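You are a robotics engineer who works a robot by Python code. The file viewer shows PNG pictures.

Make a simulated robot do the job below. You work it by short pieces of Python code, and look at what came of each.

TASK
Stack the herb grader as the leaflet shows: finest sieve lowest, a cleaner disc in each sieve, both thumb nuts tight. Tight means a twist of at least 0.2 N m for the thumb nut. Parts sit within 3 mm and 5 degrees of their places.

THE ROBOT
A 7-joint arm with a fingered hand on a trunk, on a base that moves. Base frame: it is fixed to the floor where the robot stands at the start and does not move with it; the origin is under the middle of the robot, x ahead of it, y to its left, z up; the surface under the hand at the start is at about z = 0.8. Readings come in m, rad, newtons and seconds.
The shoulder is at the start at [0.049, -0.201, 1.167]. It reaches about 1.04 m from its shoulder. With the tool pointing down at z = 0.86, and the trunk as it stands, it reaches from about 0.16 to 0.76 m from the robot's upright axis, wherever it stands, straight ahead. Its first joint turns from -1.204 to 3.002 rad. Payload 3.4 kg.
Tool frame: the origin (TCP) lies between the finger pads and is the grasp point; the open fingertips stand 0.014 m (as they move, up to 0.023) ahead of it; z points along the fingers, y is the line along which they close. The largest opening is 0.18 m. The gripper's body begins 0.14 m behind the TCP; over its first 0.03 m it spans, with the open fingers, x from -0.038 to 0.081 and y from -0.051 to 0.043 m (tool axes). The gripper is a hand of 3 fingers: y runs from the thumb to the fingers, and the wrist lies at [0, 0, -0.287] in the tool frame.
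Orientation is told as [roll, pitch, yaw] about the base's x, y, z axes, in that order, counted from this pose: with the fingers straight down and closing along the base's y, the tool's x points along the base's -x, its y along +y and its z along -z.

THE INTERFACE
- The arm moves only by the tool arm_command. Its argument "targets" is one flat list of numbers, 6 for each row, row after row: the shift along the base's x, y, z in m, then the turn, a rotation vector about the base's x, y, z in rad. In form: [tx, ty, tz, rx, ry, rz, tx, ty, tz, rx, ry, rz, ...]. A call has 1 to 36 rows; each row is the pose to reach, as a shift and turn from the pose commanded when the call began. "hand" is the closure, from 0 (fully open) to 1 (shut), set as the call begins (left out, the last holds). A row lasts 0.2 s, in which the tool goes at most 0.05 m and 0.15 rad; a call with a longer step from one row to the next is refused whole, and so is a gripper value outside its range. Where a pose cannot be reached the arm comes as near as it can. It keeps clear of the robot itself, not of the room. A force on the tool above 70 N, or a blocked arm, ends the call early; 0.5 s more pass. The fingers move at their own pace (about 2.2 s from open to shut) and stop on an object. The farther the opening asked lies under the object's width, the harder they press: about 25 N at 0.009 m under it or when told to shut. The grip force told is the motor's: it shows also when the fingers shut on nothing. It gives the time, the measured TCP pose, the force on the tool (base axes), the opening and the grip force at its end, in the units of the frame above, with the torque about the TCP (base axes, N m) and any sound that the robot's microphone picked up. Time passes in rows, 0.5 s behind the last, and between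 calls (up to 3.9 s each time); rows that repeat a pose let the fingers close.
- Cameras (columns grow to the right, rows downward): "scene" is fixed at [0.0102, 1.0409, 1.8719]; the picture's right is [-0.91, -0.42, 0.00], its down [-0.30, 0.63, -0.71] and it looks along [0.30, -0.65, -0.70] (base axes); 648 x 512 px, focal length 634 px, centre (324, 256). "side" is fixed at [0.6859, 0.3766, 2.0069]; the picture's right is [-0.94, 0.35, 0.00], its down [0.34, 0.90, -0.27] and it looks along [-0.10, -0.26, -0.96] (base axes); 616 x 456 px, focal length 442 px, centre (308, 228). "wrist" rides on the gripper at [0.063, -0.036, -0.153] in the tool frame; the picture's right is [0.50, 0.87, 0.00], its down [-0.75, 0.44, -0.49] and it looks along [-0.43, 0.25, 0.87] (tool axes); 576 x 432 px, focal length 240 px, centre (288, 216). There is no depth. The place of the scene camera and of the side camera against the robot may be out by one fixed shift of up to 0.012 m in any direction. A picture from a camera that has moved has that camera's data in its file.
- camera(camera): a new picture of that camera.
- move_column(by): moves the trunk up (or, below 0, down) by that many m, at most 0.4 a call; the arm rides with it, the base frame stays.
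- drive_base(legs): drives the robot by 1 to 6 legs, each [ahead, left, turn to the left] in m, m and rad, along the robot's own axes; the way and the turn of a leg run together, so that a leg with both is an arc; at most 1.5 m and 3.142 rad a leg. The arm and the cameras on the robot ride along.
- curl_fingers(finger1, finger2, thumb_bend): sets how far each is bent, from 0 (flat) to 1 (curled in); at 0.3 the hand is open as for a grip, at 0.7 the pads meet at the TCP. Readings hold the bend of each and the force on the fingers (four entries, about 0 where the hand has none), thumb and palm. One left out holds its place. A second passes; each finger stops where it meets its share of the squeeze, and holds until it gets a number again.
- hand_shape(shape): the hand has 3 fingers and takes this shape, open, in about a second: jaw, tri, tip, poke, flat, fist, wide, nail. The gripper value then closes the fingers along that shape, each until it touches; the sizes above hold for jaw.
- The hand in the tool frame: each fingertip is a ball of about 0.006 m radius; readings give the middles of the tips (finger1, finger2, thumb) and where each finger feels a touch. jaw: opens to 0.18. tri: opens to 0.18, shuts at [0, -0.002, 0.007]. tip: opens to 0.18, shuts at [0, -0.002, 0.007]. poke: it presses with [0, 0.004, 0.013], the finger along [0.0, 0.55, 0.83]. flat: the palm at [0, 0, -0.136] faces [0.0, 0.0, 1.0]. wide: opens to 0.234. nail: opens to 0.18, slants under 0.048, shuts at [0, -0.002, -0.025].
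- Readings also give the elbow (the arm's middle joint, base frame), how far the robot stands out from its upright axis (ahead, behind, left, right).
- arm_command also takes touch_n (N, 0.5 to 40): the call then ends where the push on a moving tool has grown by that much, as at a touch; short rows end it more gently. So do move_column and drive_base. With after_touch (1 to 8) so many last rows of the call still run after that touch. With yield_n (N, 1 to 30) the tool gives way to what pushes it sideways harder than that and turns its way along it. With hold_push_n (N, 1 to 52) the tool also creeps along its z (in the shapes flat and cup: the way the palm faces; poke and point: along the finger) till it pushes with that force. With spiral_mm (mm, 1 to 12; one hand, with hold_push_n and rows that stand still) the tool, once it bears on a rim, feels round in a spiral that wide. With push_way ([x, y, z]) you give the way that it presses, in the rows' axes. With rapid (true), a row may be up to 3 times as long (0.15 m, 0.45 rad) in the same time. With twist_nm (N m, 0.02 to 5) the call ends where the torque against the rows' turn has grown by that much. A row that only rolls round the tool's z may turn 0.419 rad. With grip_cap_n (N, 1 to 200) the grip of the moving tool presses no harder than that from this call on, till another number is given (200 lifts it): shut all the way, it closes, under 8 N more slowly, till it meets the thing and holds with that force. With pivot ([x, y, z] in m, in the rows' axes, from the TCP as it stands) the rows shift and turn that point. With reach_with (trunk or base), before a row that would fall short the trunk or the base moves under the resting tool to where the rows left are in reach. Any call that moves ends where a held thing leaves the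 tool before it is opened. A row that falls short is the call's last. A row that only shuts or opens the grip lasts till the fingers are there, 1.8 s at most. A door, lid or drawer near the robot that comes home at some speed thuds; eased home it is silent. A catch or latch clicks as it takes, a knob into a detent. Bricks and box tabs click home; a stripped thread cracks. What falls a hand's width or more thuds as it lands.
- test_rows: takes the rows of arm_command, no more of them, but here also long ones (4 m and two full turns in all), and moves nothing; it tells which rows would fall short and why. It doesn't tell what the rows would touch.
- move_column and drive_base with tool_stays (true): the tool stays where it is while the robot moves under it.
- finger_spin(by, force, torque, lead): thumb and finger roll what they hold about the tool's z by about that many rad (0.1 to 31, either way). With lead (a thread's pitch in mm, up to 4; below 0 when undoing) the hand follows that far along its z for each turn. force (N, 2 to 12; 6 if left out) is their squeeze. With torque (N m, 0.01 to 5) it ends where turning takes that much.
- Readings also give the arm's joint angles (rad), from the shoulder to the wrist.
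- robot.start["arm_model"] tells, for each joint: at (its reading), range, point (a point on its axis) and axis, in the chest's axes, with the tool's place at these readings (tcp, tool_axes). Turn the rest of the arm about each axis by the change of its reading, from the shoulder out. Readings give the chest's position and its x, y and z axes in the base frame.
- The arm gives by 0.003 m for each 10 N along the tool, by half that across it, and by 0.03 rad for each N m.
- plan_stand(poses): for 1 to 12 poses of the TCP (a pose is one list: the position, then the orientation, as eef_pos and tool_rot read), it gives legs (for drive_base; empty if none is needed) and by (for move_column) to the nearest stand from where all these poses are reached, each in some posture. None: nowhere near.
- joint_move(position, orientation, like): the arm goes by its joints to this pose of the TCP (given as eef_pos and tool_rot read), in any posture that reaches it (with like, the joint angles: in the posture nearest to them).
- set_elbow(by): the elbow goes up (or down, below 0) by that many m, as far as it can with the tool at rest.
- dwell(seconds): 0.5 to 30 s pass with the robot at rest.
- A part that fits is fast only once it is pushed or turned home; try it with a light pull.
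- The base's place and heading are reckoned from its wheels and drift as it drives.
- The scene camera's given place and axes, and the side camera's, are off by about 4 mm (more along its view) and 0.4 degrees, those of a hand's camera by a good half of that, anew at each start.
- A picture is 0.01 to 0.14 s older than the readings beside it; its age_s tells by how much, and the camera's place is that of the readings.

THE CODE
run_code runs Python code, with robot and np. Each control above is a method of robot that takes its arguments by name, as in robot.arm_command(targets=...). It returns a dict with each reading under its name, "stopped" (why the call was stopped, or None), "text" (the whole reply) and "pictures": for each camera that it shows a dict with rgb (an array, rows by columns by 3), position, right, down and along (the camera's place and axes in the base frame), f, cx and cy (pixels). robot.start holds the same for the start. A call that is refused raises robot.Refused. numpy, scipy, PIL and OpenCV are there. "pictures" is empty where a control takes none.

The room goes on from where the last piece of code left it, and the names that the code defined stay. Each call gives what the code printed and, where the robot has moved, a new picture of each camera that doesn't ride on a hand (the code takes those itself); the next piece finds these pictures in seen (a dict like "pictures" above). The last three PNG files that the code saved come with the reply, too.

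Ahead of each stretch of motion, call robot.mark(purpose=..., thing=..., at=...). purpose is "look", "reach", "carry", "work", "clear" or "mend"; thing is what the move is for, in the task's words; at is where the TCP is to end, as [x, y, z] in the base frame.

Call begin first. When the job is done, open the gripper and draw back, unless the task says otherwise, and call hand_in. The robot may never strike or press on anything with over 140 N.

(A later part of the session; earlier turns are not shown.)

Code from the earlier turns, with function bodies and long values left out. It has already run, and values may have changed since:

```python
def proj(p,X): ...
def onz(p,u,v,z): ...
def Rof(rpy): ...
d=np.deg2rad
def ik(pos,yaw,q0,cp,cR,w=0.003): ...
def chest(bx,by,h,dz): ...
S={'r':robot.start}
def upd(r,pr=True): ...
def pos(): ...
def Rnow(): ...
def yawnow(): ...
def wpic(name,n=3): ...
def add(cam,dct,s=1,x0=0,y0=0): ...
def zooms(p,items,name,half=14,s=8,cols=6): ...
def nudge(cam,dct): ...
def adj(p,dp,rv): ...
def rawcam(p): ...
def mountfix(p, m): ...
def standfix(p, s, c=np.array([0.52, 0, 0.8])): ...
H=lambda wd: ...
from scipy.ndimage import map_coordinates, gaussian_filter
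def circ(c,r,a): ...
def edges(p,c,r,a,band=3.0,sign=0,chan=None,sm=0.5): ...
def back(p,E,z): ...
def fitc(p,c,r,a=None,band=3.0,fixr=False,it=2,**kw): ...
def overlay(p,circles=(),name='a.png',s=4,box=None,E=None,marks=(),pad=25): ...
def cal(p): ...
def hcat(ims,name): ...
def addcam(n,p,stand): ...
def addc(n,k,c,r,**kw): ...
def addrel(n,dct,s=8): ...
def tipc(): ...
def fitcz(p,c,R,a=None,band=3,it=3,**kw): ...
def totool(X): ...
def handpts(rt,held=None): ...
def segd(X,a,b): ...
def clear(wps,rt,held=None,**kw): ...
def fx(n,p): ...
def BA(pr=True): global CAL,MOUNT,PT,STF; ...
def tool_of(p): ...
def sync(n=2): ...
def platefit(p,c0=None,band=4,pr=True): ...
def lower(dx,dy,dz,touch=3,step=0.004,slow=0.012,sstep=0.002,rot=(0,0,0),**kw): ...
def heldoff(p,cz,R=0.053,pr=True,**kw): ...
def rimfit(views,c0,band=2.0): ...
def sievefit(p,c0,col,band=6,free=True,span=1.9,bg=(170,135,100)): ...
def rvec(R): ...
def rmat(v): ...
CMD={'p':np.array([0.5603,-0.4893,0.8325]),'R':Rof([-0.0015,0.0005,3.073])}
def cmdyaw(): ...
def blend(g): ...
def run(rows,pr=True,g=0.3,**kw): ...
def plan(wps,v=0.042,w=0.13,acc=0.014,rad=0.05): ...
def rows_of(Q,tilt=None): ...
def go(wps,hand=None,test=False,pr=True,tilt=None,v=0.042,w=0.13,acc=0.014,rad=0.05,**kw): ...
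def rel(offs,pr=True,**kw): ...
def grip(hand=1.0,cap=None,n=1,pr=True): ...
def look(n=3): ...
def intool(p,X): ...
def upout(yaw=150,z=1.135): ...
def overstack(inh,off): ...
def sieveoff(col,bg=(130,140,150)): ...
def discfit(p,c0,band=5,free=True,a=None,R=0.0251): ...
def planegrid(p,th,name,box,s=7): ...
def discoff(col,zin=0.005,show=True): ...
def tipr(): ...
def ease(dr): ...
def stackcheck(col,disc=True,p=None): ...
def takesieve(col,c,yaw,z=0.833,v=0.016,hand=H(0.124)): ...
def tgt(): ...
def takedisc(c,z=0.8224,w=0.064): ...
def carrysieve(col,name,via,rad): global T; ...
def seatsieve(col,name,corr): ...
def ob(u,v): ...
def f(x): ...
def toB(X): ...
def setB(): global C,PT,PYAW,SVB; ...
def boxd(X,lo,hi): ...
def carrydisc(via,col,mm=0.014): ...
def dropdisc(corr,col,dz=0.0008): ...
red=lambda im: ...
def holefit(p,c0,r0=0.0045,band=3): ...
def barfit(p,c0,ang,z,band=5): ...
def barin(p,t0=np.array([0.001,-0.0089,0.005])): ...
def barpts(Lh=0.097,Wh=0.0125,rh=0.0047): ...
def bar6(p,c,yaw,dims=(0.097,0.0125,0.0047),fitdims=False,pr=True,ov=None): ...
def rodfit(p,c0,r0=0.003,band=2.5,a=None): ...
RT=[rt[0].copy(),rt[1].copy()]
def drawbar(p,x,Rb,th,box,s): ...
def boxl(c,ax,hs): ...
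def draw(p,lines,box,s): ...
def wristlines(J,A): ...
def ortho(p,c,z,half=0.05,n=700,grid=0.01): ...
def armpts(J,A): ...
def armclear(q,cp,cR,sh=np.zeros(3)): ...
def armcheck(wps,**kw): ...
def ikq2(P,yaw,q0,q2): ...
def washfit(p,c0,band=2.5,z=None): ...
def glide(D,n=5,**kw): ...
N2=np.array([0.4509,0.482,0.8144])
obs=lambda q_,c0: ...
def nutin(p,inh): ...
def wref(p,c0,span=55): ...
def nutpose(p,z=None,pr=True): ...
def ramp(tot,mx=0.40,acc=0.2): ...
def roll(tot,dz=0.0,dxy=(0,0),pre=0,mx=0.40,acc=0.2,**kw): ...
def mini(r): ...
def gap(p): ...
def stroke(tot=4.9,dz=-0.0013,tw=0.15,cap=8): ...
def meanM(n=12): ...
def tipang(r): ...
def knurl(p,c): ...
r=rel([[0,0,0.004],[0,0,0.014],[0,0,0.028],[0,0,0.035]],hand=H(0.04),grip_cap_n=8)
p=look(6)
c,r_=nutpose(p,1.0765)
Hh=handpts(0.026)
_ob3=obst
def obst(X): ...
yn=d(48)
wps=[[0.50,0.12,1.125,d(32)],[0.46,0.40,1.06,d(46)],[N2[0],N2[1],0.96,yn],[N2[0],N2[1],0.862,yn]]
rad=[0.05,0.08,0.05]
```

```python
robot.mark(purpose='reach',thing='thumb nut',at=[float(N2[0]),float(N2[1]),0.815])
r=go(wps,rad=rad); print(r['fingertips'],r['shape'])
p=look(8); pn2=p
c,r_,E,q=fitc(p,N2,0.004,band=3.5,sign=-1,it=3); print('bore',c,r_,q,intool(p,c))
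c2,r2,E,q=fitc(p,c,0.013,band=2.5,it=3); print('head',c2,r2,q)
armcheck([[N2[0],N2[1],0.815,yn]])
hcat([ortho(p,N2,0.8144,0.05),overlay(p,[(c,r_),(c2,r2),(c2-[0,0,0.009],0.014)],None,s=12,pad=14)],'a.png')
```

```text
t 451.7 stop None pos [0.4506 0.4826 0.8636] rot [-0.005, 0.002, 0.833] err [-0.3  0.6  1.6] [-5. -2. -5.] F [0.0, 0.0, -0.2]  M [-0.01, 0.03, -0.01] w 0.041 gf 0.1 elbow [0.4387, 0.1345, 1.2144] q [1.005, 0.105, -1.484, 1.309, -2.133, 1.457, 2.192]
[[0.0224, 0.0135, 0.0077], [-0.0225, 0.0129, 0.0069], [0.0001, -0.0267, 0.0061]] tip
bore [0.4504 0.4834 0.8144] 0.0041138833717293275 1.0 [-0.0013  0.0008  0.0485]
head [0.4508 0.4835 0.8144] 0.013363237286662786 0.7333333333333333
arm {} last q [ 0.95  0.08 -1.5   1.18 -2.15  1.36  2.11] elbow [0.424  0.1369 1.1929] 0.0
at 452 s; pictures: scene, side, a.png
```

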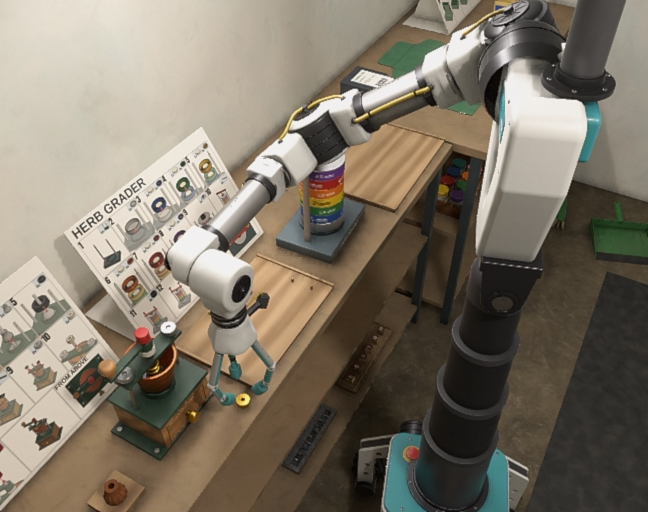

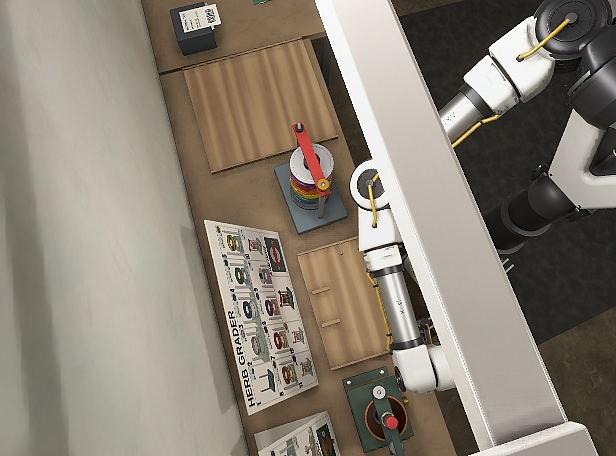

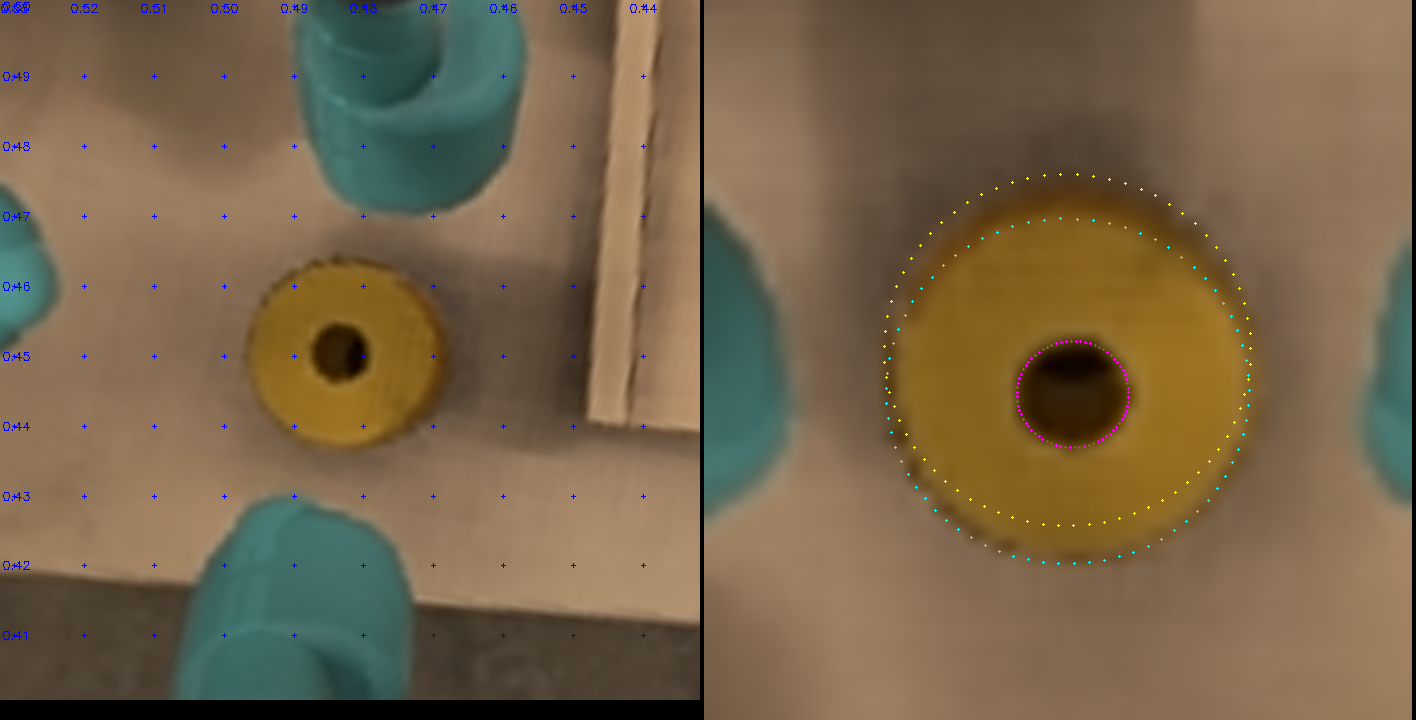

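```python
N2=c.copy()
r=lower(0.0002,0.0015,CMD['p'][2]-0.8162,touch=2.0,step=0.005,slow=0.004,sstep=0.002); print(r['finger forces'],r.get('touch'))
assert pos()[2]<0.819
r=grip(1.0,8,n=4); print(r.get('touch'))
p=look(8); c,r_,E,q=fitc(p,N2,0.004,band=3,sign=-1,it=3); inh=intool(p,c); print('bore',c,r_,q,inh)
c2,r2,E,q=fitc(p,c,0.013,band=2,it=3); print('head',c2,r2,q)
overlay(p,[(c,r_),(c2,r2),(c2-[0,0,0.009],0.014)],'a.png',s=12,pad=14)
yr=d(200); T=RT[0][:2]-(Rof([0,0,yr])@inh)[:2]-[0.001,0.0005]
P0=CMD['p']; wps=[[P0[0],P0[1],0.87,yn],[0.452,0.44,1.02,d(55)],[0.47,0.27,1.14,d(105)],[T[0],T[1],1.137,yr]]; rad=[0.02,0.07,0.12]
m=clear(wps,0.02,rad=rad,v=0.042,acc=0.010,w=0.145); armcheck(wps,rad=rad); go(wps,test=True,rad=rad,v=0.042,acc=0.010,w=0.145)
```

```text
t 454.0 stop None pos [0.4507 0.4831 0.8166] rot [-0.004, 0.002, 0.833] err [-0.3 -0.6  0.4] [-3. -1. -3.] F [-0.4, 0.2, -0.1]  M [0.03, -0.03, -0.02] w 0.041 gf 0.0 elbow [0.4234, 0.14, 1.1949] q [0.951, 0.079, -1.506, 1.206, -2.169, 1.377, 2.149]
[0.0, 0.1, 0.0, 0.1, 0.0, 0.0] None
t 455.7 stop None pos [0.4507 0.4827 0.8162] rot [-0.005, 0.002, 0.833] err [-0.2 -0.8 -0.1] [-3. -1. -2.] F [0.1, -0.2, -0.8] [-0.34, 0.01, 0.18] M [-0.01, -0.04, 0.03] w 0.0259 gf 7.7 elbow [0.4234, 0.14, 1.1949] q [0.951, 0.08, -1.506, 1.206, -2.169, 1.375, 2.149]
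tips [[0.0137, 0.0096, 0.0076], [-0.0158, 0.0099, 0.0067], [-0.0004, -0.0169, 0.0052]] [6.8, 6.6, 0.1, 0.0, 6.7, 0.0] centre [-0.0011  0.0005  0.0065  0.0174]
[[0.0101, 0.0066, 0.0068], [-0.0135, 0.0062, 0.0072], [0.0014, -0.0124, 0.006]]
bore [0.4511 0.4837 0.8144] 0.004197240390888213 1.0 [-0.0015  0.0006  0.002 ]
head [0.4511 0.4836 0.8144] 0.013066732847992715 0.8416666666666667
27 rows {'rod1top': (0.048, [0.52, -0.11, 1.14]), 'rod2top': (0.048, [0.5, 0.06, 1.14]), 'mill': (0.035, [0.45, 0.48, 0.82]), 'nut2': (0.045, [0.5, 0.07, 1.14])}
arm {} last q [ 1.26  1.62 -1.25  1.84 -1.56  1.58 -1.45] elbow [ 0.2237 -0.3091  1.4194] 0.0
27 every row is in reach
at 456 s; pictures: scene, side, a.png
```

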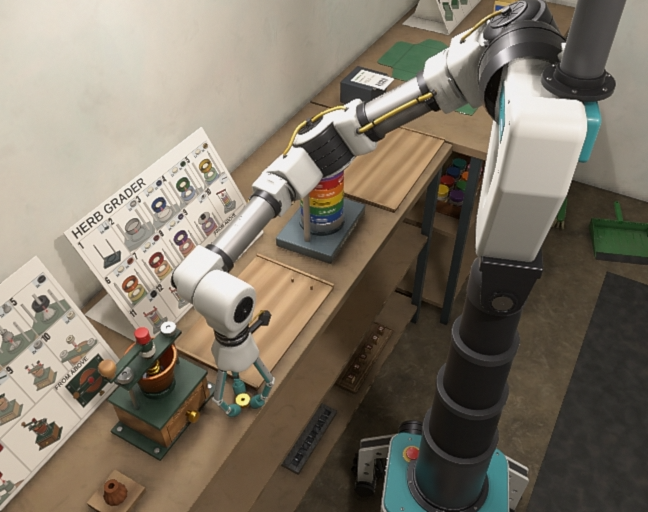

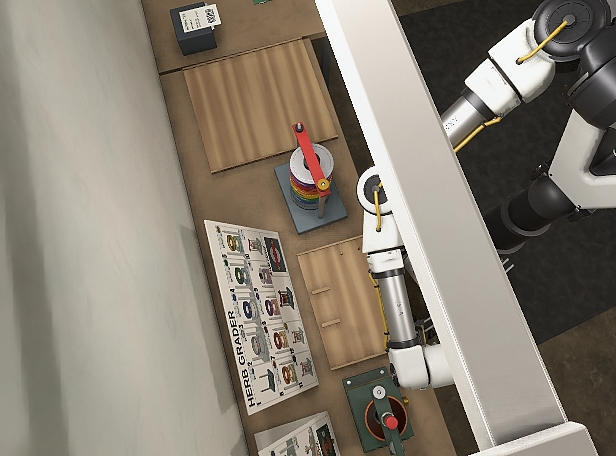

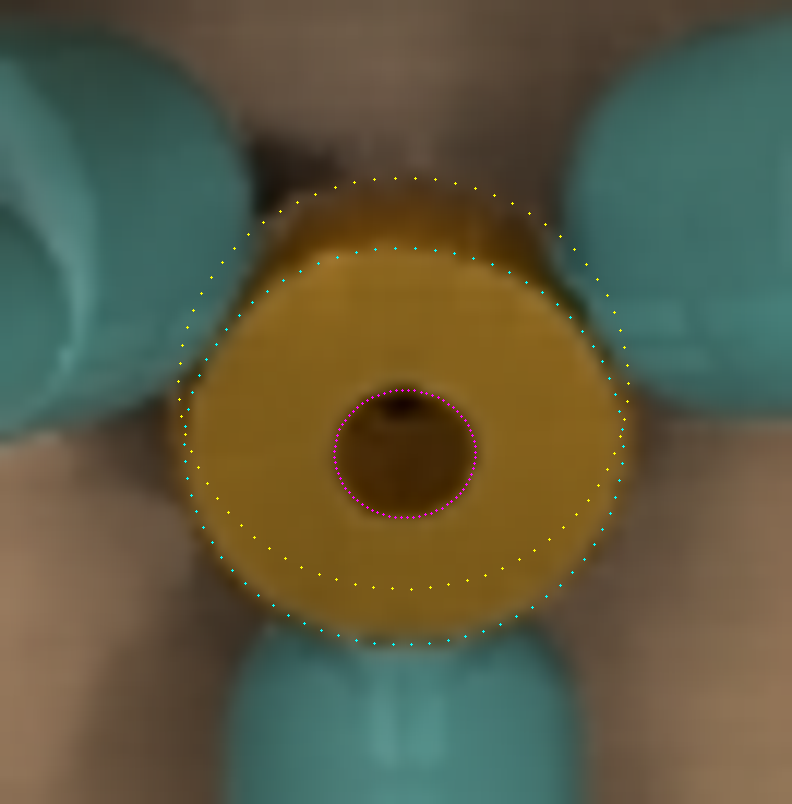

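```python
yr=d(225); T=RT[0][:2]-(Rof([0,0,yr])@inh)[:2]-[0.001,0.0005]
wps=[[P0[0],P0[1],0.87,yn],[0.452,0.44,1.02,d(65)],[0.47,0.27,1.14,d(125)],[T[0],T[1],1.137,yr]]
m=clear(wps,0.02,rad=rad,v=0.042,acc=0.011,w=0.145); assert m>0.015 and go(wps,test=True,rad=rad,v=0.042,acc=0.011,w=0.145)
robot.mark(purpose='carry',thing='thumb nut',at=[float(T[0]),float(T[1]),1.084])
r=go(wps,rad=rad,v=0.042,acc=0.011,w=0.145); print(r['finger forces'],r.get('touch'),r['fingertips'])
p=look(8); nutin(p,inh); c,r_,E,q=fitc(p,p['tp']+p['tR']@inh,0.004,band=2.5,sign=-1,it=3); inh=intool(p,c)
c2,r2,q2=rodfit(p,np.r_[RT[0][:2],1.0748],band=3); print('rod',c2,r2,q2,'diff',c2-c)
w0,E,q=wref(p,c2,70); OFFW=c2[:2]-w0[:2]; print('washer',w0,q,'rod-washer',OFFW)
overlay(p,[(c,0.013),(c2,0.003),(w0,0.0098)],'a.png',s=9,pad=22)
```

```text
29 rows {'rod1top': (0.046, [0.52, -0.09, 1.14]), 'rod2top': (0.047, [0.5, 0.04, 1.14]), 'mill': (0.035, [0.45, 0.48, 0.82]), 'nut2': (0.045, [0.5, 0.07, 1.14])}
29 every row is in reach
t 462.7 stop None pos [ 0.5243 -0.1179  1.1352] rot [-0.002, -0.001, -2.358] err [-0.1 -0.5 -1.8] [ 1.  2. -2.] F [-0.4, -0.4, 0.0]  M [-0.04, 0.01, -0.02] w 0.025 gf 8.4 elbow [0.2205, -0.3066, 1.425] q [1.225, 1.634, -1.208, 1.892, -1.555, 1.581, -1.852]
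[6.6, 7.0, 0.0, 0.0, 5.7, 0.0] [[0.0106, 0.0073, 0.008], [-0.0116, 0.0071, 0.0069], [-0.0002, -0.0123, 0.006]] [[0.0137, 0.0096, 0.0076], [-0.0149, 0.0087, 0.0078], [-0.0004, -0.0169, 0.0052]]
nut [ 0.5234 -0.1185  1.1338] 0.0042 0.82 [ 0.5233 -0.1183  1.1338] 0.0131 0.78 [-0.001   0.0005  0.002 ] [-0.0009  0.0004  0.002 ]
rod [ 0.5239 -0.1185  1.0748] 0.003161895363486647 1.0 diff [ 0.0005 -0.     -0.059 ]
washer [ 0.5236 -0.1178  1.0535] 1.0 rod-washer [ 0.0004 -0.0007]
at 463 s; pictures: scene, side, a.png
```

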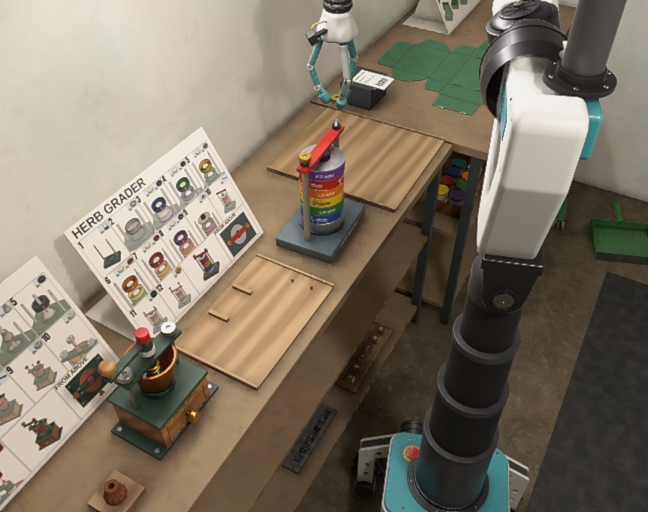

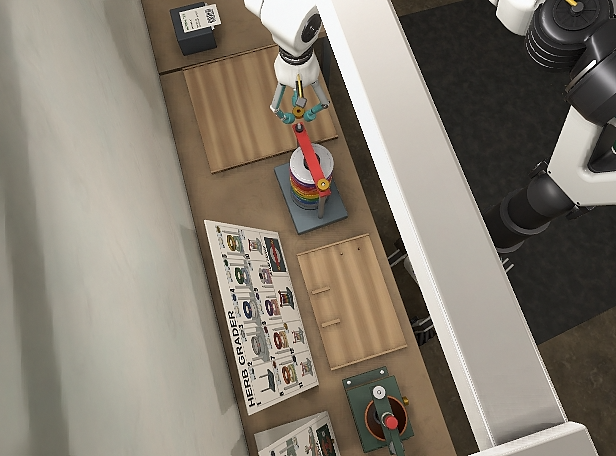

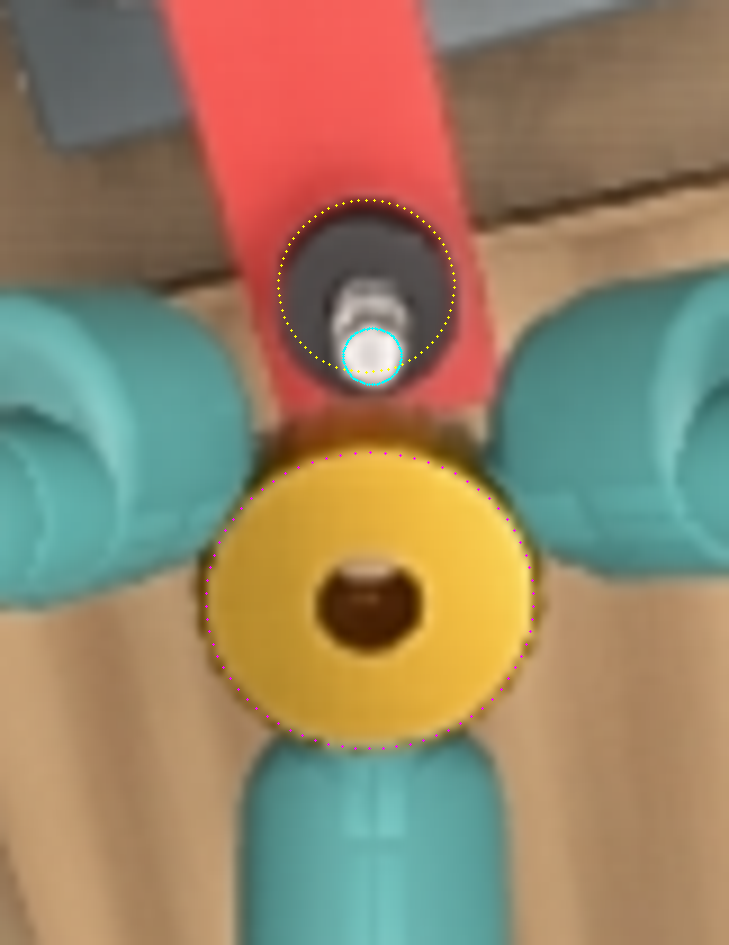

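```python
r=glide([0.0005,-0.0002,-0.040],6)
p=look(8); c=p['tp']+p['tR']@inh
w1_,E,q=wref(p,c,55); dd=w1_[:2]+OFFW-c[:2]; er=(pos()-CMD['p'])[:2]; print('washer',w1_,q,'rod - nut',dd,'err',er,'nut bottom',c[2]-0.0145)
assert q>0.6 and np.linalg.norm(dd)<0.003
cor=dd+0.5*er
r=lower(cor[0],cor[1],CMD['p'][2]-1.080,touch=3,step=0.002,slow=0.012,sstep=0.0015)
print(r['finger forces'],r.get('touch'),r['fingertips'])
p=look(8); c=nutin(p,inh)
overlay(p,[(c,0.013)],'a.png',s=10,pad=22)
```

```text
t 464.3 stop None pos [ 0.5252 -0.117   1.097 ] rot [-0.002, -0.001, -2.358] err [0.3 0.7 0.5] [ 0.  1. -1.] F [0.2, 0.3, -0.5]  M [-0.02, 0.01, 0.03] w 0.025 gf 7.9 elbow [0.2218, -0.3046, 1.4212] q [1.166, 1.63, -1.253, 1.888, -1.587, 1.48, -1.85]
washer [ 0.5231 -0.1183  1.0535] 1.0 rod - nut [ 0.0006 -0.0007] err [0.0002 0.0005] nut bottom 1.0811787158923996
t 466.8 stop stopped in row 10: the force on the tool changed by as much  pos [ 0.5253 -0.1177  1.0838] rot [-0.002, -0.001, -2.358] err [-0.4  0.2  0. ] [ 0.  1. -1.] F [0.0, 0.0, 0.8]  M [0.0, 0.0, -0.04] w 0.0251 gf 7.9 elbow [0.2231, -0.3091, 1.419] q [1.145, 1.625, -1.265, 1.883, -1.597, 1.449, -1.852]
[7.7, 7.2, 0.0, 0.1, 5.8, 0.0] [[0.0113, 0.0069, 0.0064], [-0.0123, 0.0068, 0.0069], [0.0015, -0.0134, 0.0061]] [[0.0137, 0.0096, 0.0076], [-0.0149, 0.0087, 0.0078], [-0.0004, -0.0169, 0.0052]]
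nut [ 0.5238 -0.1187  1.0823] 0.0042 0.77 [ 0.5239 -0.1186  1.0823] 0.013 0.85 [-0.0012  0.0004  0.002 ] [-0.0011  0.0004  0.002 ]
at 467 s; pictures: scene, side, a.png
```

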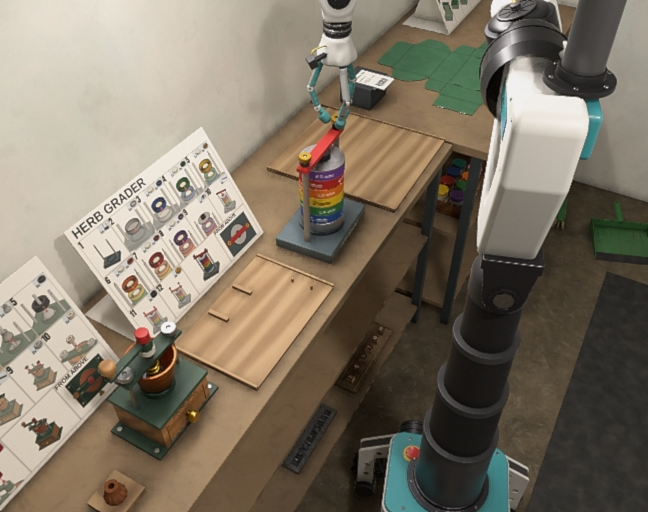

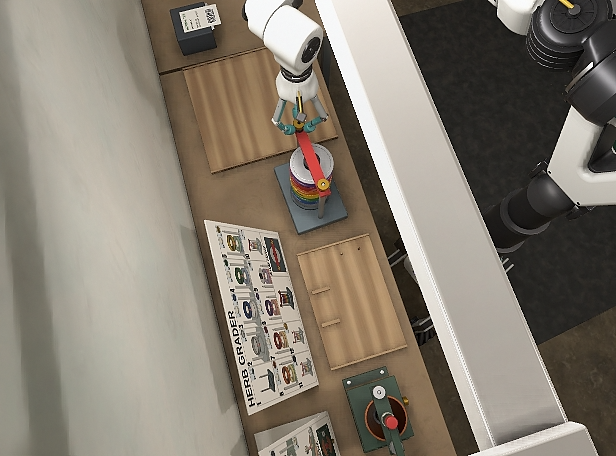

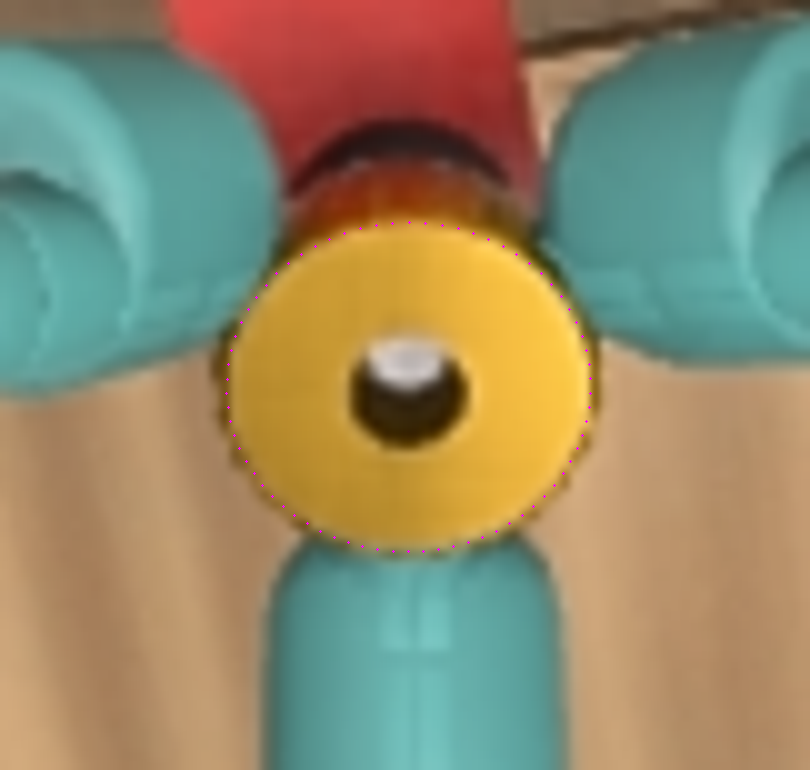

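```python
robot.mark(purpose='work',thing='thumb nut',at=[0.5245,-0.118,1.0748])
def gap2(p,z):
    c,r_=nutpose(p,z,pr=False); u=proj(p,np.array([c]))[0]; vv=np.arange(-7,8,0.1); g=map_coordinates(p['rgb'].astype(float)[...,0],[u[1]+vv-.5,np.full_like(vv,u[0]-.5)],order=3)
    return round(float((g<(g.max()+g.min())/2).sum()*0.1),1),c,r_
zn=1.0822; print(gap2(p,zn))
r=roll(-4.4,dz=-0.0014,twist_nm=0.12); mini(r); zn-=4.4*0.00024
p=look(6); g,c,r_=gap2(p,zn); print('gap',g,'off',c[:2]-p['tp'][:2],r_)
def stroke2(tot=5.0,dzb=-0.0007,mx=0.40,tw=0.12):
    global zn
    off=np.clip(c[:2]-p['tp'][:2],-0.001,0.001)*0.5
    r=roll(S['r']['joint angles'][6]+2.45,dz=dzb,dxy=off,pre=1,hand=H(0.036),pr=False)
    r=roll(-tot,dz=-tot*0.00024,pre=2,hand=1.0,grip_cap_n=8,twist_nm=tw,mx=mx); mini(r); zn-=tot*0.00024
    return r
ims=[overlay(p,[(c,0.0133)],None,s=8,pad=8)]
for k in range(2):
    if r['stopped']: break
    r=stroke2(); p=look(6); g,c,r_=gap2(p,zn); print('gap',g,'off',c[:2]-p['tp'][:2],r_,'tool z',intool(p,c)[2]); ims.append(overlay(p,[(c,0.0133)],None,s=8,pad=8))
hcat(ims,'a.png')
```

```text
(6.0, array([ 0.524 , -0.1186,  1.0822]), np.float64(0.012947883618128106))
t 469.7 stop None pos [ 0.5247 -0.1182  1.0824] rot [-0.001, 0.009, -0.471] err [-0.9 -0.3  0. ] [5. 8. 3.] F [-2.3, -0.3, 0.7]  M [0.01, 0.03, 0.0] w 0.0241 gf 8.3 elbow [0.2243, -0.3071, 1.4235] q [0.983, 1.625, -1.112, 1.876, -1.588, 1.443, 2.545]
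    None | ff [7.3, 6.5, 0.0, 0.0, 6.9, 0.1] M [0.01, 0.03, 0.0] F [-2.3, -0.3, 0.7] q7 2.545
gap 5.0 off [ 0.0003 -0.0004] 0.013188927580814015
t 478.4 stop None pos [ 0.5258 -0.1178  1.0809] rot [-0.001, 0.004, -0.483] err [0.4 0.3 0.6] [ 1.  3. -6.] F [-4.2, -0.3, 0.6]  M [-0.03, 0.01, 0.02] w 0.023 gf 7.5 elbow [0.2262, -0.3063, 1.4299] q [0.705, 1.635, -0.857, 1.878, -1.578, 1.414, 2.557]
    None | ff [7.0, 6.4, 0.0, 0.0, 9.3, 0.1] M [-0.03, 0.01, 0.02] F [-4.2, -0.3, 0.6] q7 2.557
gap 4.7 off [ 0.0006 -0.0006] 0.013258391854747755 tool z 0.00019985867249400758
t 487.7 stop None pos [ 0.5265 -0.1176  1.0794] rot [0.003, 0.008, -0.476] err [0.4 0.6 0.9] [ 5.  5. -4.] F [-0.7, 3.0, 0.6]  M [0.02, 0.04, 0.02] w 0.0247 gf 7.9 elbow [0.2274, -0.304, 1.4313] q [0.606, 1.642, -0.768, 1.873, -1.566, 1.4, 2.543]
    None | ff [7.7, 6.7, 0.0, 0.0, 6.8, 0.0] M [0.02, 0.04, 0.02] F [-0.7, 3.0, 0.6] q7 2.543
gap 4.1 off [-0.0001 -0.0017] 0.013376631049205778 tool z 0.001491659436075884
at 488 s; pictures: scene, side, a.png
```

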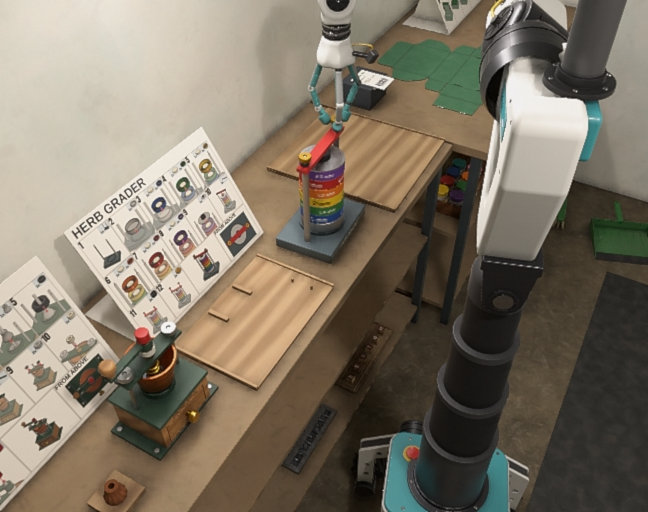

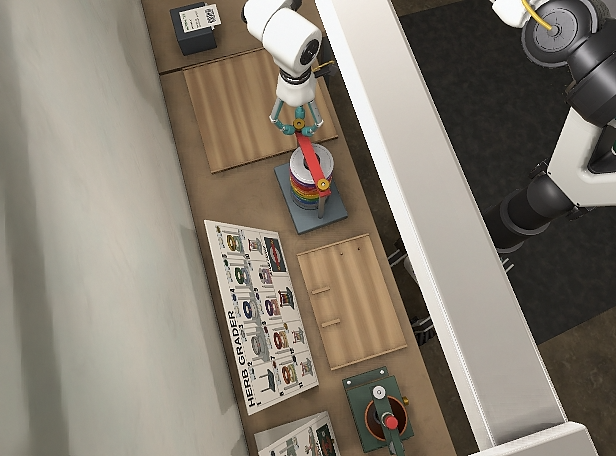

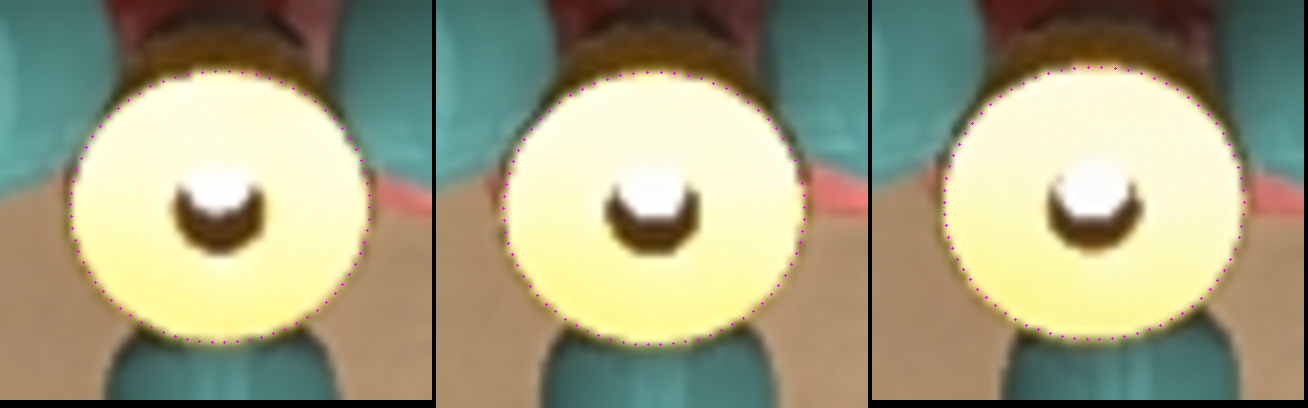

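```python
ims=[]
for k in range(2):
    r=stroke2(dzb=-0.001,tw=0.10); p=look(6); g,c,r_=gap2(p,zn); print('gap',g,'off',c[:2]-p['tp'][:2],r_,'tool z',intool(p,c)[2],zn); ims.append(overlay(p,[(c,0.0133)],None,s=8,pad=8)); tipang(r)
    if r['stopped']: break
hcat(ims,'a.png')
```

```text
t 496.9 stop None pos [ 0.5266 -0.1184  1.0772] rot [0.0, 0.003, -0.478] err [0.2 0.4 0.8] [-1.  2.  2.] F [-1.0, 1.1, 0.1]  M [0.06, -0.03, 0.04] w 0.0254 gf 8.2 elbow [0.2287, -0.3057, 1.4339] q [0.564, 1.644, -0.735, 1.876, -1.573, 1.389, 2.552]
    None | ff [7.4, 7.4, 0.1, 0.0, 5.8, 0.0] M [0.06, -0.03, 0.04] F [-1.0, 1.1, 0.1] q7 2.552
gap 3.6 off [ 0.0001 -0.0008] 0.01338697565184337 tool z -0.0003811126678202568 1.0775439999999998
    tip ang [ 31. 148. -90.] r [0.0175 0.0157 0.0182] z [0.0069 0.0073 0.0059] touch [[0.0111, 0.0073, 0.0072], [-0.0094, 0.0076, 0.0068], [-0.0005, -0.0136, 0.0063]] gf 8.2 w 0.0254
t 505.5 stop None pos [ 0.5265 -0.1185  1.0715] rot [0.0, 0.008, -0.476] err [ 0.3  0.6 -2.9] [3. 5. 0.] F [-4.0, 2.8, -1.4]  M [0.0, 0.0, -0.02] w 0.0217 gf 8.1 elbow [0.2267, -0.3055, 1.434] q [0.496, 1.648, -0.681, 1.871, -1.566, 1.379, 2.545]
    None | ff [6.6, 6.4, 0.0, 0.0, 6.4, 0.0] M [0.0, 0.0, -0.02] F [-4.0, 2.8, -1.4] q7 2.545
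gap 2.6 off [0.0007 0.    ] 0.013381601343305629 tool z -0.004186387488603622 1.0763439999999997
    tip ang [ 33. 150. -89.] r [0.0153 0.0149 0.017 ] z [0.0066 0.0071 0.0065] touch [[0.0116, 0.006, 0.003], [-0.0105, 0.0063, 0.0035], [0.0001, -0.0139, 0.0021]] gf 8.1 w 0.0217
at 506 s; pictures: scene, side, a.png
```

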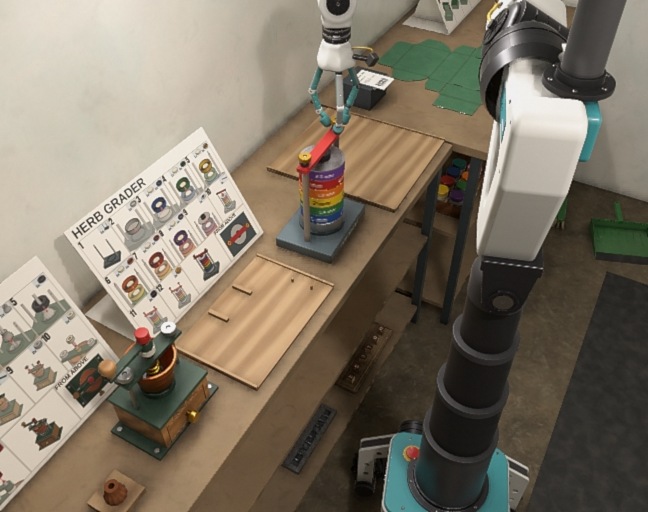

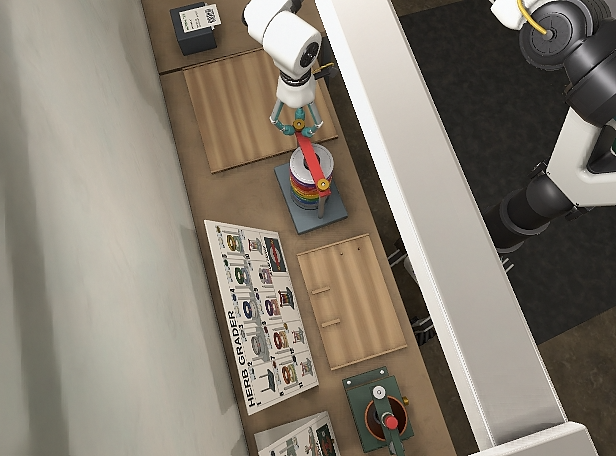

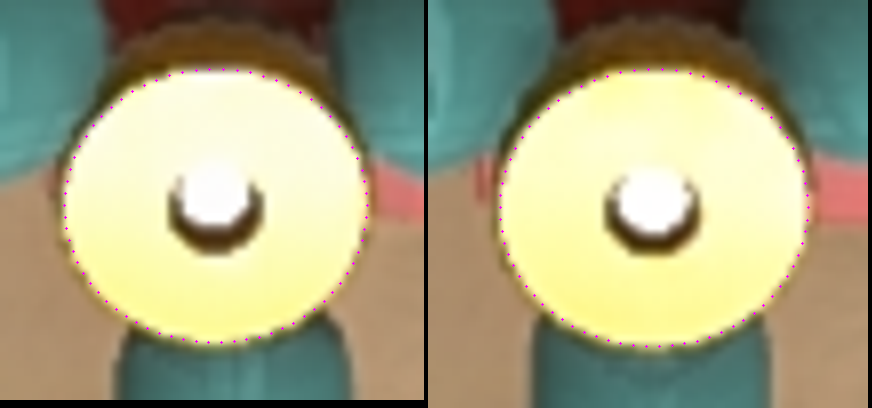

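```python
back=S['r']['joint angles'][6]+2.45; dzb=1.0783-CMD['p'][2]; print(dzb)
r=rel([[0,0,dzb*0.6]],hand=H(0.036),pr=False)
try: r=roll(back,dz=1.0783-CMD['p'][2],dxy=(-0.0005,0.0002))
except robot.Refused as e: print(e); r=roll(back)
p=look(6); c,r_=nutpose(p,1.077); off=c[:2]-p['tp'][:2]; print(off,p['tp'])
assert np.linalg.norm(off)<0.002
try: r=roll(-3.8,dz=-0.0004,dxy=0.5*off,pre=2,hand=1.0,grip_cap_n=8,twist_nm=0.09,mx=0.2,acc=0.1)
except robot.Refused as e: print(e); r=roll(-3.8,pre=2,hand=1.0,grip_cap_n=8,twist_nm=0.09,mx=0.2,acc=0.1)
mini(r); tipang(r)
p=look(6); g,c,r_=gap2(p,1.0765); print('gap',g,'tool',intool(p,c),r_); overlay(p,[(c,0.0133)],'a.png',s=8,pad=20)
```

```text
0.00477076819400013
t 509.7 stop None pos [ 0.5263 -0.1196  1.0801] rot [0.001, 0.002, -1.764] err [ 0.2 -0.5  1.8] [-3. -0. -0.] F [-0.4, 0.0, -0.2]  M [-0.02, -0.02, -0.01] w 0.038 gf 0.1 elbow [0.2242, -0.3021, 1.4383] q [0.538, 1.656, -0.703, 1.881, -1.562, 1.386, -2.445]
Traceback (most recent call last):
  File "code171", line 5, in <module>
    p=look(6); c,r_=nutpose(p,1.077); off=c[:2]-p['tp'][:2]; print(off,p['tp'])
                    ~~~~~~~^^^^^^^^^
  File "code150", line 3, in nutpose
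    c,r_,E,q=fitc(p,c0,0.0133,band=4,it=3,sign=1,chan=lambda im:0.5*(im[...,0]+im[...,1]))
             ~~~~^^^^^^^^^^^^^^^^^^^^^^^^^^^^^^^^^^^^^^^^^^^^^^^^^^^^^^^^^^^^^^^^^^^^^^^^^
  File "code12", line 21, in fitc
    E=edges(p,c,r,a,band if k==0 else min(band,1.5),**kw); B=back(p,E,c[2])
                                                             ~~~~^^^^^^^^^^
TypeError: 'float' object is not callable
at 510 s; pictures: scene, side
```

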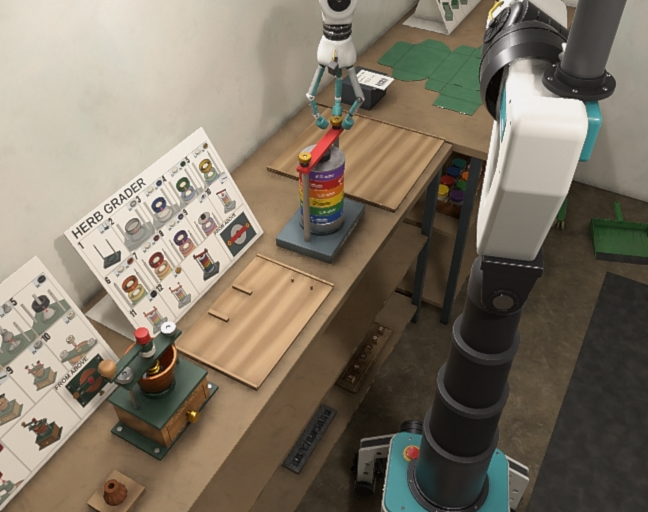

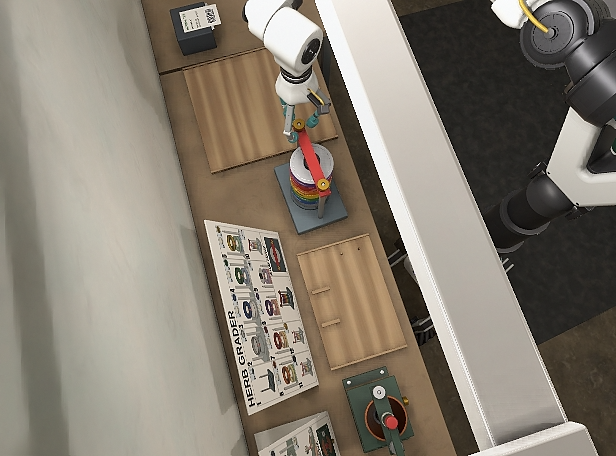

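```python
def back(p,E,z): return np.array([onz(p,u,v,z)[:2] for u,v in E]).reshape(-1,2)
X=np.array([[0.52,-0.11,1.07]]); p=look(6); print(back(p,proj(p,X),1.07))
c,r_=nutpose(p,1.077); off=c[:2]-p['tp'][:2]; print(off,p['tp'],CMD['p'])
assert np.linalg.norm(off)<0.002
pre=[[0.6*off[0],0.6*off[1],-0.0012,0,0,0]]*2
rows=pre+[[0.6*off[0],0.6*off[1],-0.0012,0,0,t] for t in ramp(-3.8,0.2,0.1)]
r=run(rows,hand=1.0,grip_cap_n=8,twist_nm=0.09)
mini(r); tipang(r)
p=look(6); g,c,r_=gap2(p,1.0765); print('gap',g,'tool',intool(p,c),r_); overlay(p,[(c,0.0133)],'a.png',s=8,pad=20)
```

```text
[[ 0.52 -0.11]]
nut [ 0.5244 -0.1184  1.077 ] 0.01311 0.9 tool [-0.0006 -0.001   0.0023]
[-0.0011 -0.0004] [ 0.5255 -0.118   1.0793] [ 0.5261 -0.1192  1.0788]
t 513.4 stop stopped in row 16: the torque grew by the amount asked; the  pos [ 0.5246 -0.1204  1.0776] rot [0.003, -0.004, 2.088] err [0. 0. 0.] [0. 0. 0.] F [-0.3, 0.7, 0.3]  M [0.03, 0.02, 0.12] w 0.0247 gf 8.2 elbow [0.2264, -0.3041, 1.4409] q [0.494, 1.658, -0.67, 1.876, -1.555, 1.382, -0.019]
    stopped in row 16: the torque grew by the amount asked; the commanded pose is now the measured one | ff [5.1, 8.3, 0.1, 0.0, 7.7, 0.1] M [0.03, 0.02, 0.12] F [-0.3, 0.7, 0.3] q7 -0.019
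    tip ang [ 30. 149. -90.] r [0.0162 0.018  0.017 ] z [0.0064 0.0065 0.0067] touch [[0.0108, 0.006, 0.0071], [-0.0107, 0.0076, 0.0068], [0.0001, -0.0133, 0.0059]] gf 8.2 w 0.0247
gap 3.2 tool [-0.0013 -0.0001  0.0006] 0.01305631992383935
at 513 s; pictures: scene, side, a.png
```

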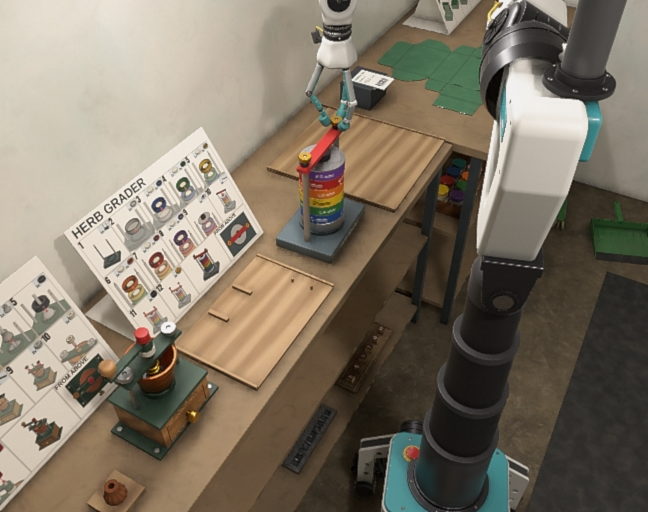

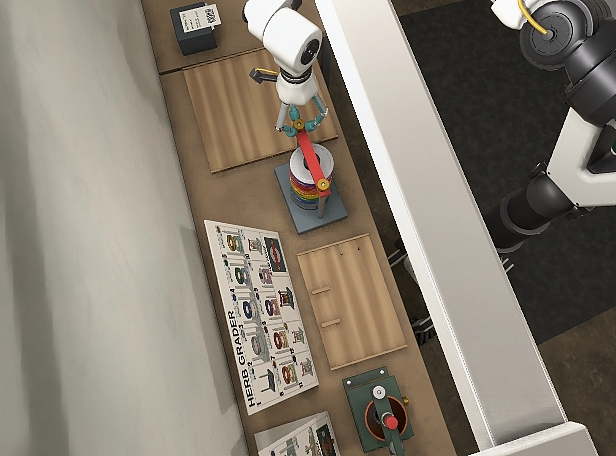

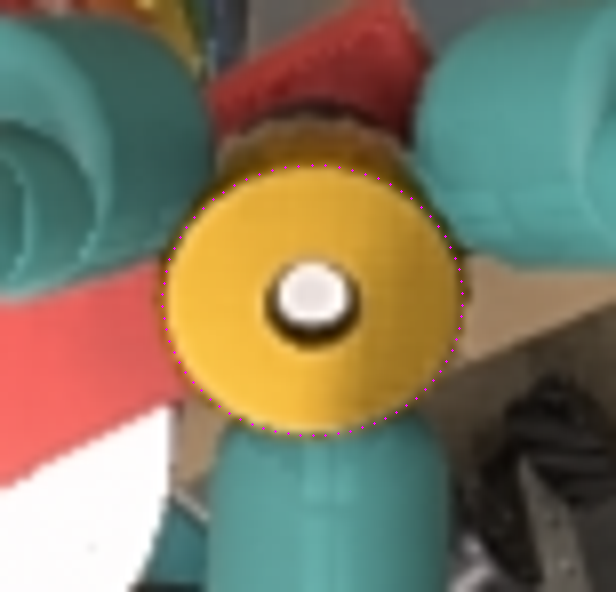

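```python
r=run([[0]*6]*4,hand=H(0.016),grip_cap_n=22,g=0.1); mini(r); tipang(r)
p=look(6); g,c,r_=gap2(p,1.0765); print('gap',g,'tool',intool(p,c),r_)
```

```text
t 514.4 stop None pos [ 0.5243 -0.1176  1.0772] rot [0.002, -0.006, 2.09] err [-0.3  2.8 -0.4] [2. 0. 2.] F [0.8, 1.2, 0.6] [0.29, 0.53, 0.23] M [0.0, 0.02, 0.06] w 0.0254 gf 21.6 elbow [0.2264, -0.3041, 1.4409] q [0.494, 1.658, -0.67, 1.876, -1.557, 1.381, -0.021]
    None | ff [18.3, 20.7, 0.0, 0.0, 20.7, 0.0] M [0.0, 0.02, 0.06] F [0.8, 1.2, 0.6] q7 -0.021
    tip ang [ 30. 147. -90.] r [0.0158 0.0165 0.017 ] z [0.0056 0.0072 0.0067] touch [[0.0113, 0.006, 0.0064], [-0.0111, 0.0074, 0.0058], [-0.0001, -0.0132, 0.0058]] gf 21.6 w 0.0254
gap 2.7 tool [-0.0017  0.0002  0.0009] 0.013139973295904809
at 514 s; pictures: scene, side
```

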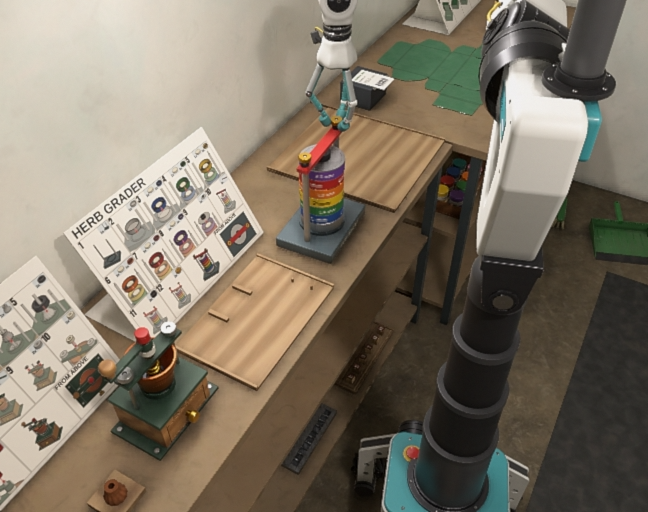

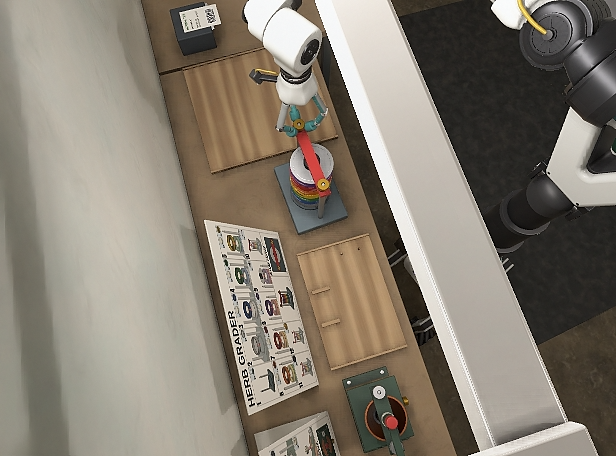

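```python
r=run([[0,0,0,0,0,-t] for t in np.arange(0.02,0.61,0.02)],twist_nm=0.17,g=0.1); mini(r); tipang(r)
p=look(6); g,c,r_=gap2(p,1.0765); print('gap',g,'tool',intool(p,c),r_)
```

```text
t 520.1 stop stopped in row 17: the torque grew by the amount asked; the  pos [ 0.525  -0.1192  1.0776] rot [0.008, -0.002, 1.778] err [0. 0. 0.] [0. 0. 0.] F [2.7, 1.6, -0.5]  M [-0.01, -0.01, 0.26] w 0.0254 gf 21.9 elbow [0.2264, -0.3041, 1.4409] q [0.487, 1.658, -0.665, 1.88, -1.557, 1.382, 0.295]
    stopped in row 17: the torque grew by the amount asked; the commanded pose is now the measured one | ff [16.9, 20.8, 0.1, 0.1, 22.2, 0.0] M [-0.01, -0.01, 0.26] F [2.7, 1.6, -0.5] q7 0.295
    tip ang [ 29. 145. -89.] r [0.0162 0.0157 0.0161] z [0.0065 0.0061 0.0057] touch [[0.011, 0.0073, 0.0057], [-0.011, 0.0068, 0.0064], [-0.0006, -0.0129, 0.0055]] gf 21.9 w 0.0254
gap 3.3 tool [-0.0011  0.0004  0.0009] 0.013117987615473219
at 520 s; pictures: scene, side
```

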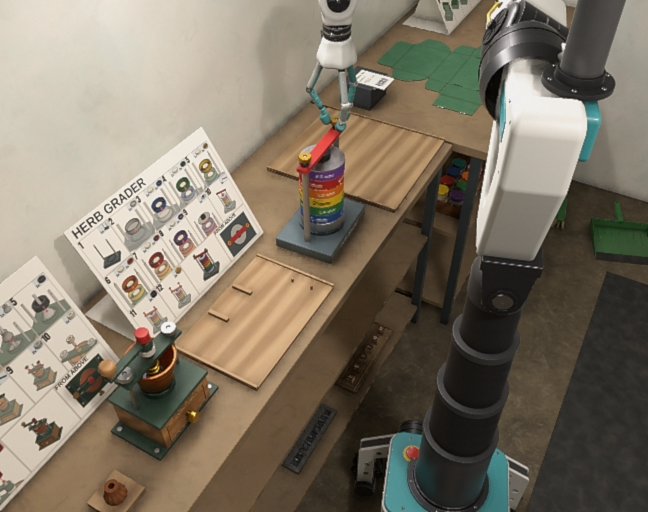

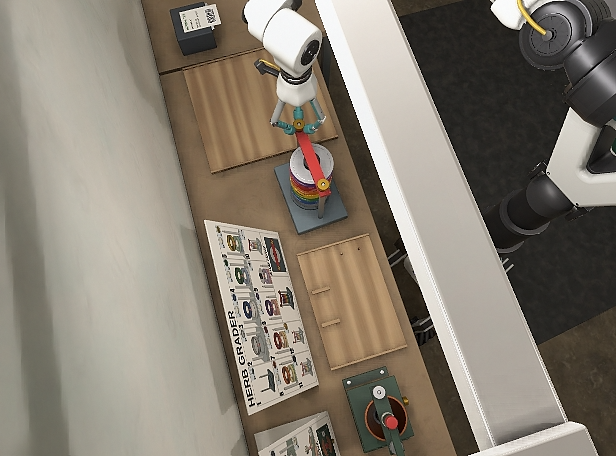

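```python
r=run([[0,0,0,0,0,-t] for t in np.arange(0.02,0.101,0.02)],twist_nm=0.07,g=0.1); mini(r); tipang(r)
```

```text
t 522.2 stop None pos [ 0.525  -0.1193  1.0775] rot [0.001, 0.001, 1.683] err [ 0.  -0.1 -0.1] [-2. -7.  5.] F [1.1, 3.6, -0.1]  M [0.02, 0.02, 0.26] w 0.0254 gf 22.0 elbow [0.2267, -0.3027, 1.4371] q [0.485, 1.662, -0.665, 1.881, -1.56, 1.377, 0.391]
    None | ff [16.4, 21.4, 0.1, 0.0, 22.2, 0.0] M [0.02, 0.02, 0.26] F [1.1, 3.6, -0.1] q7 0.391
    tip ang [ 36. 145. -89.] r [0.0168 0.0157 0.0161] z [0.0062 0.0061 0.0057] touch [[0.0119, 0.0073, 0.0062], [-0.0109, 0.0061, 0.0055], [-0.0001, -0.0129, 0.0062]] gf 22.0 w 0.0254
at 522 s; pictures: scene, side
```

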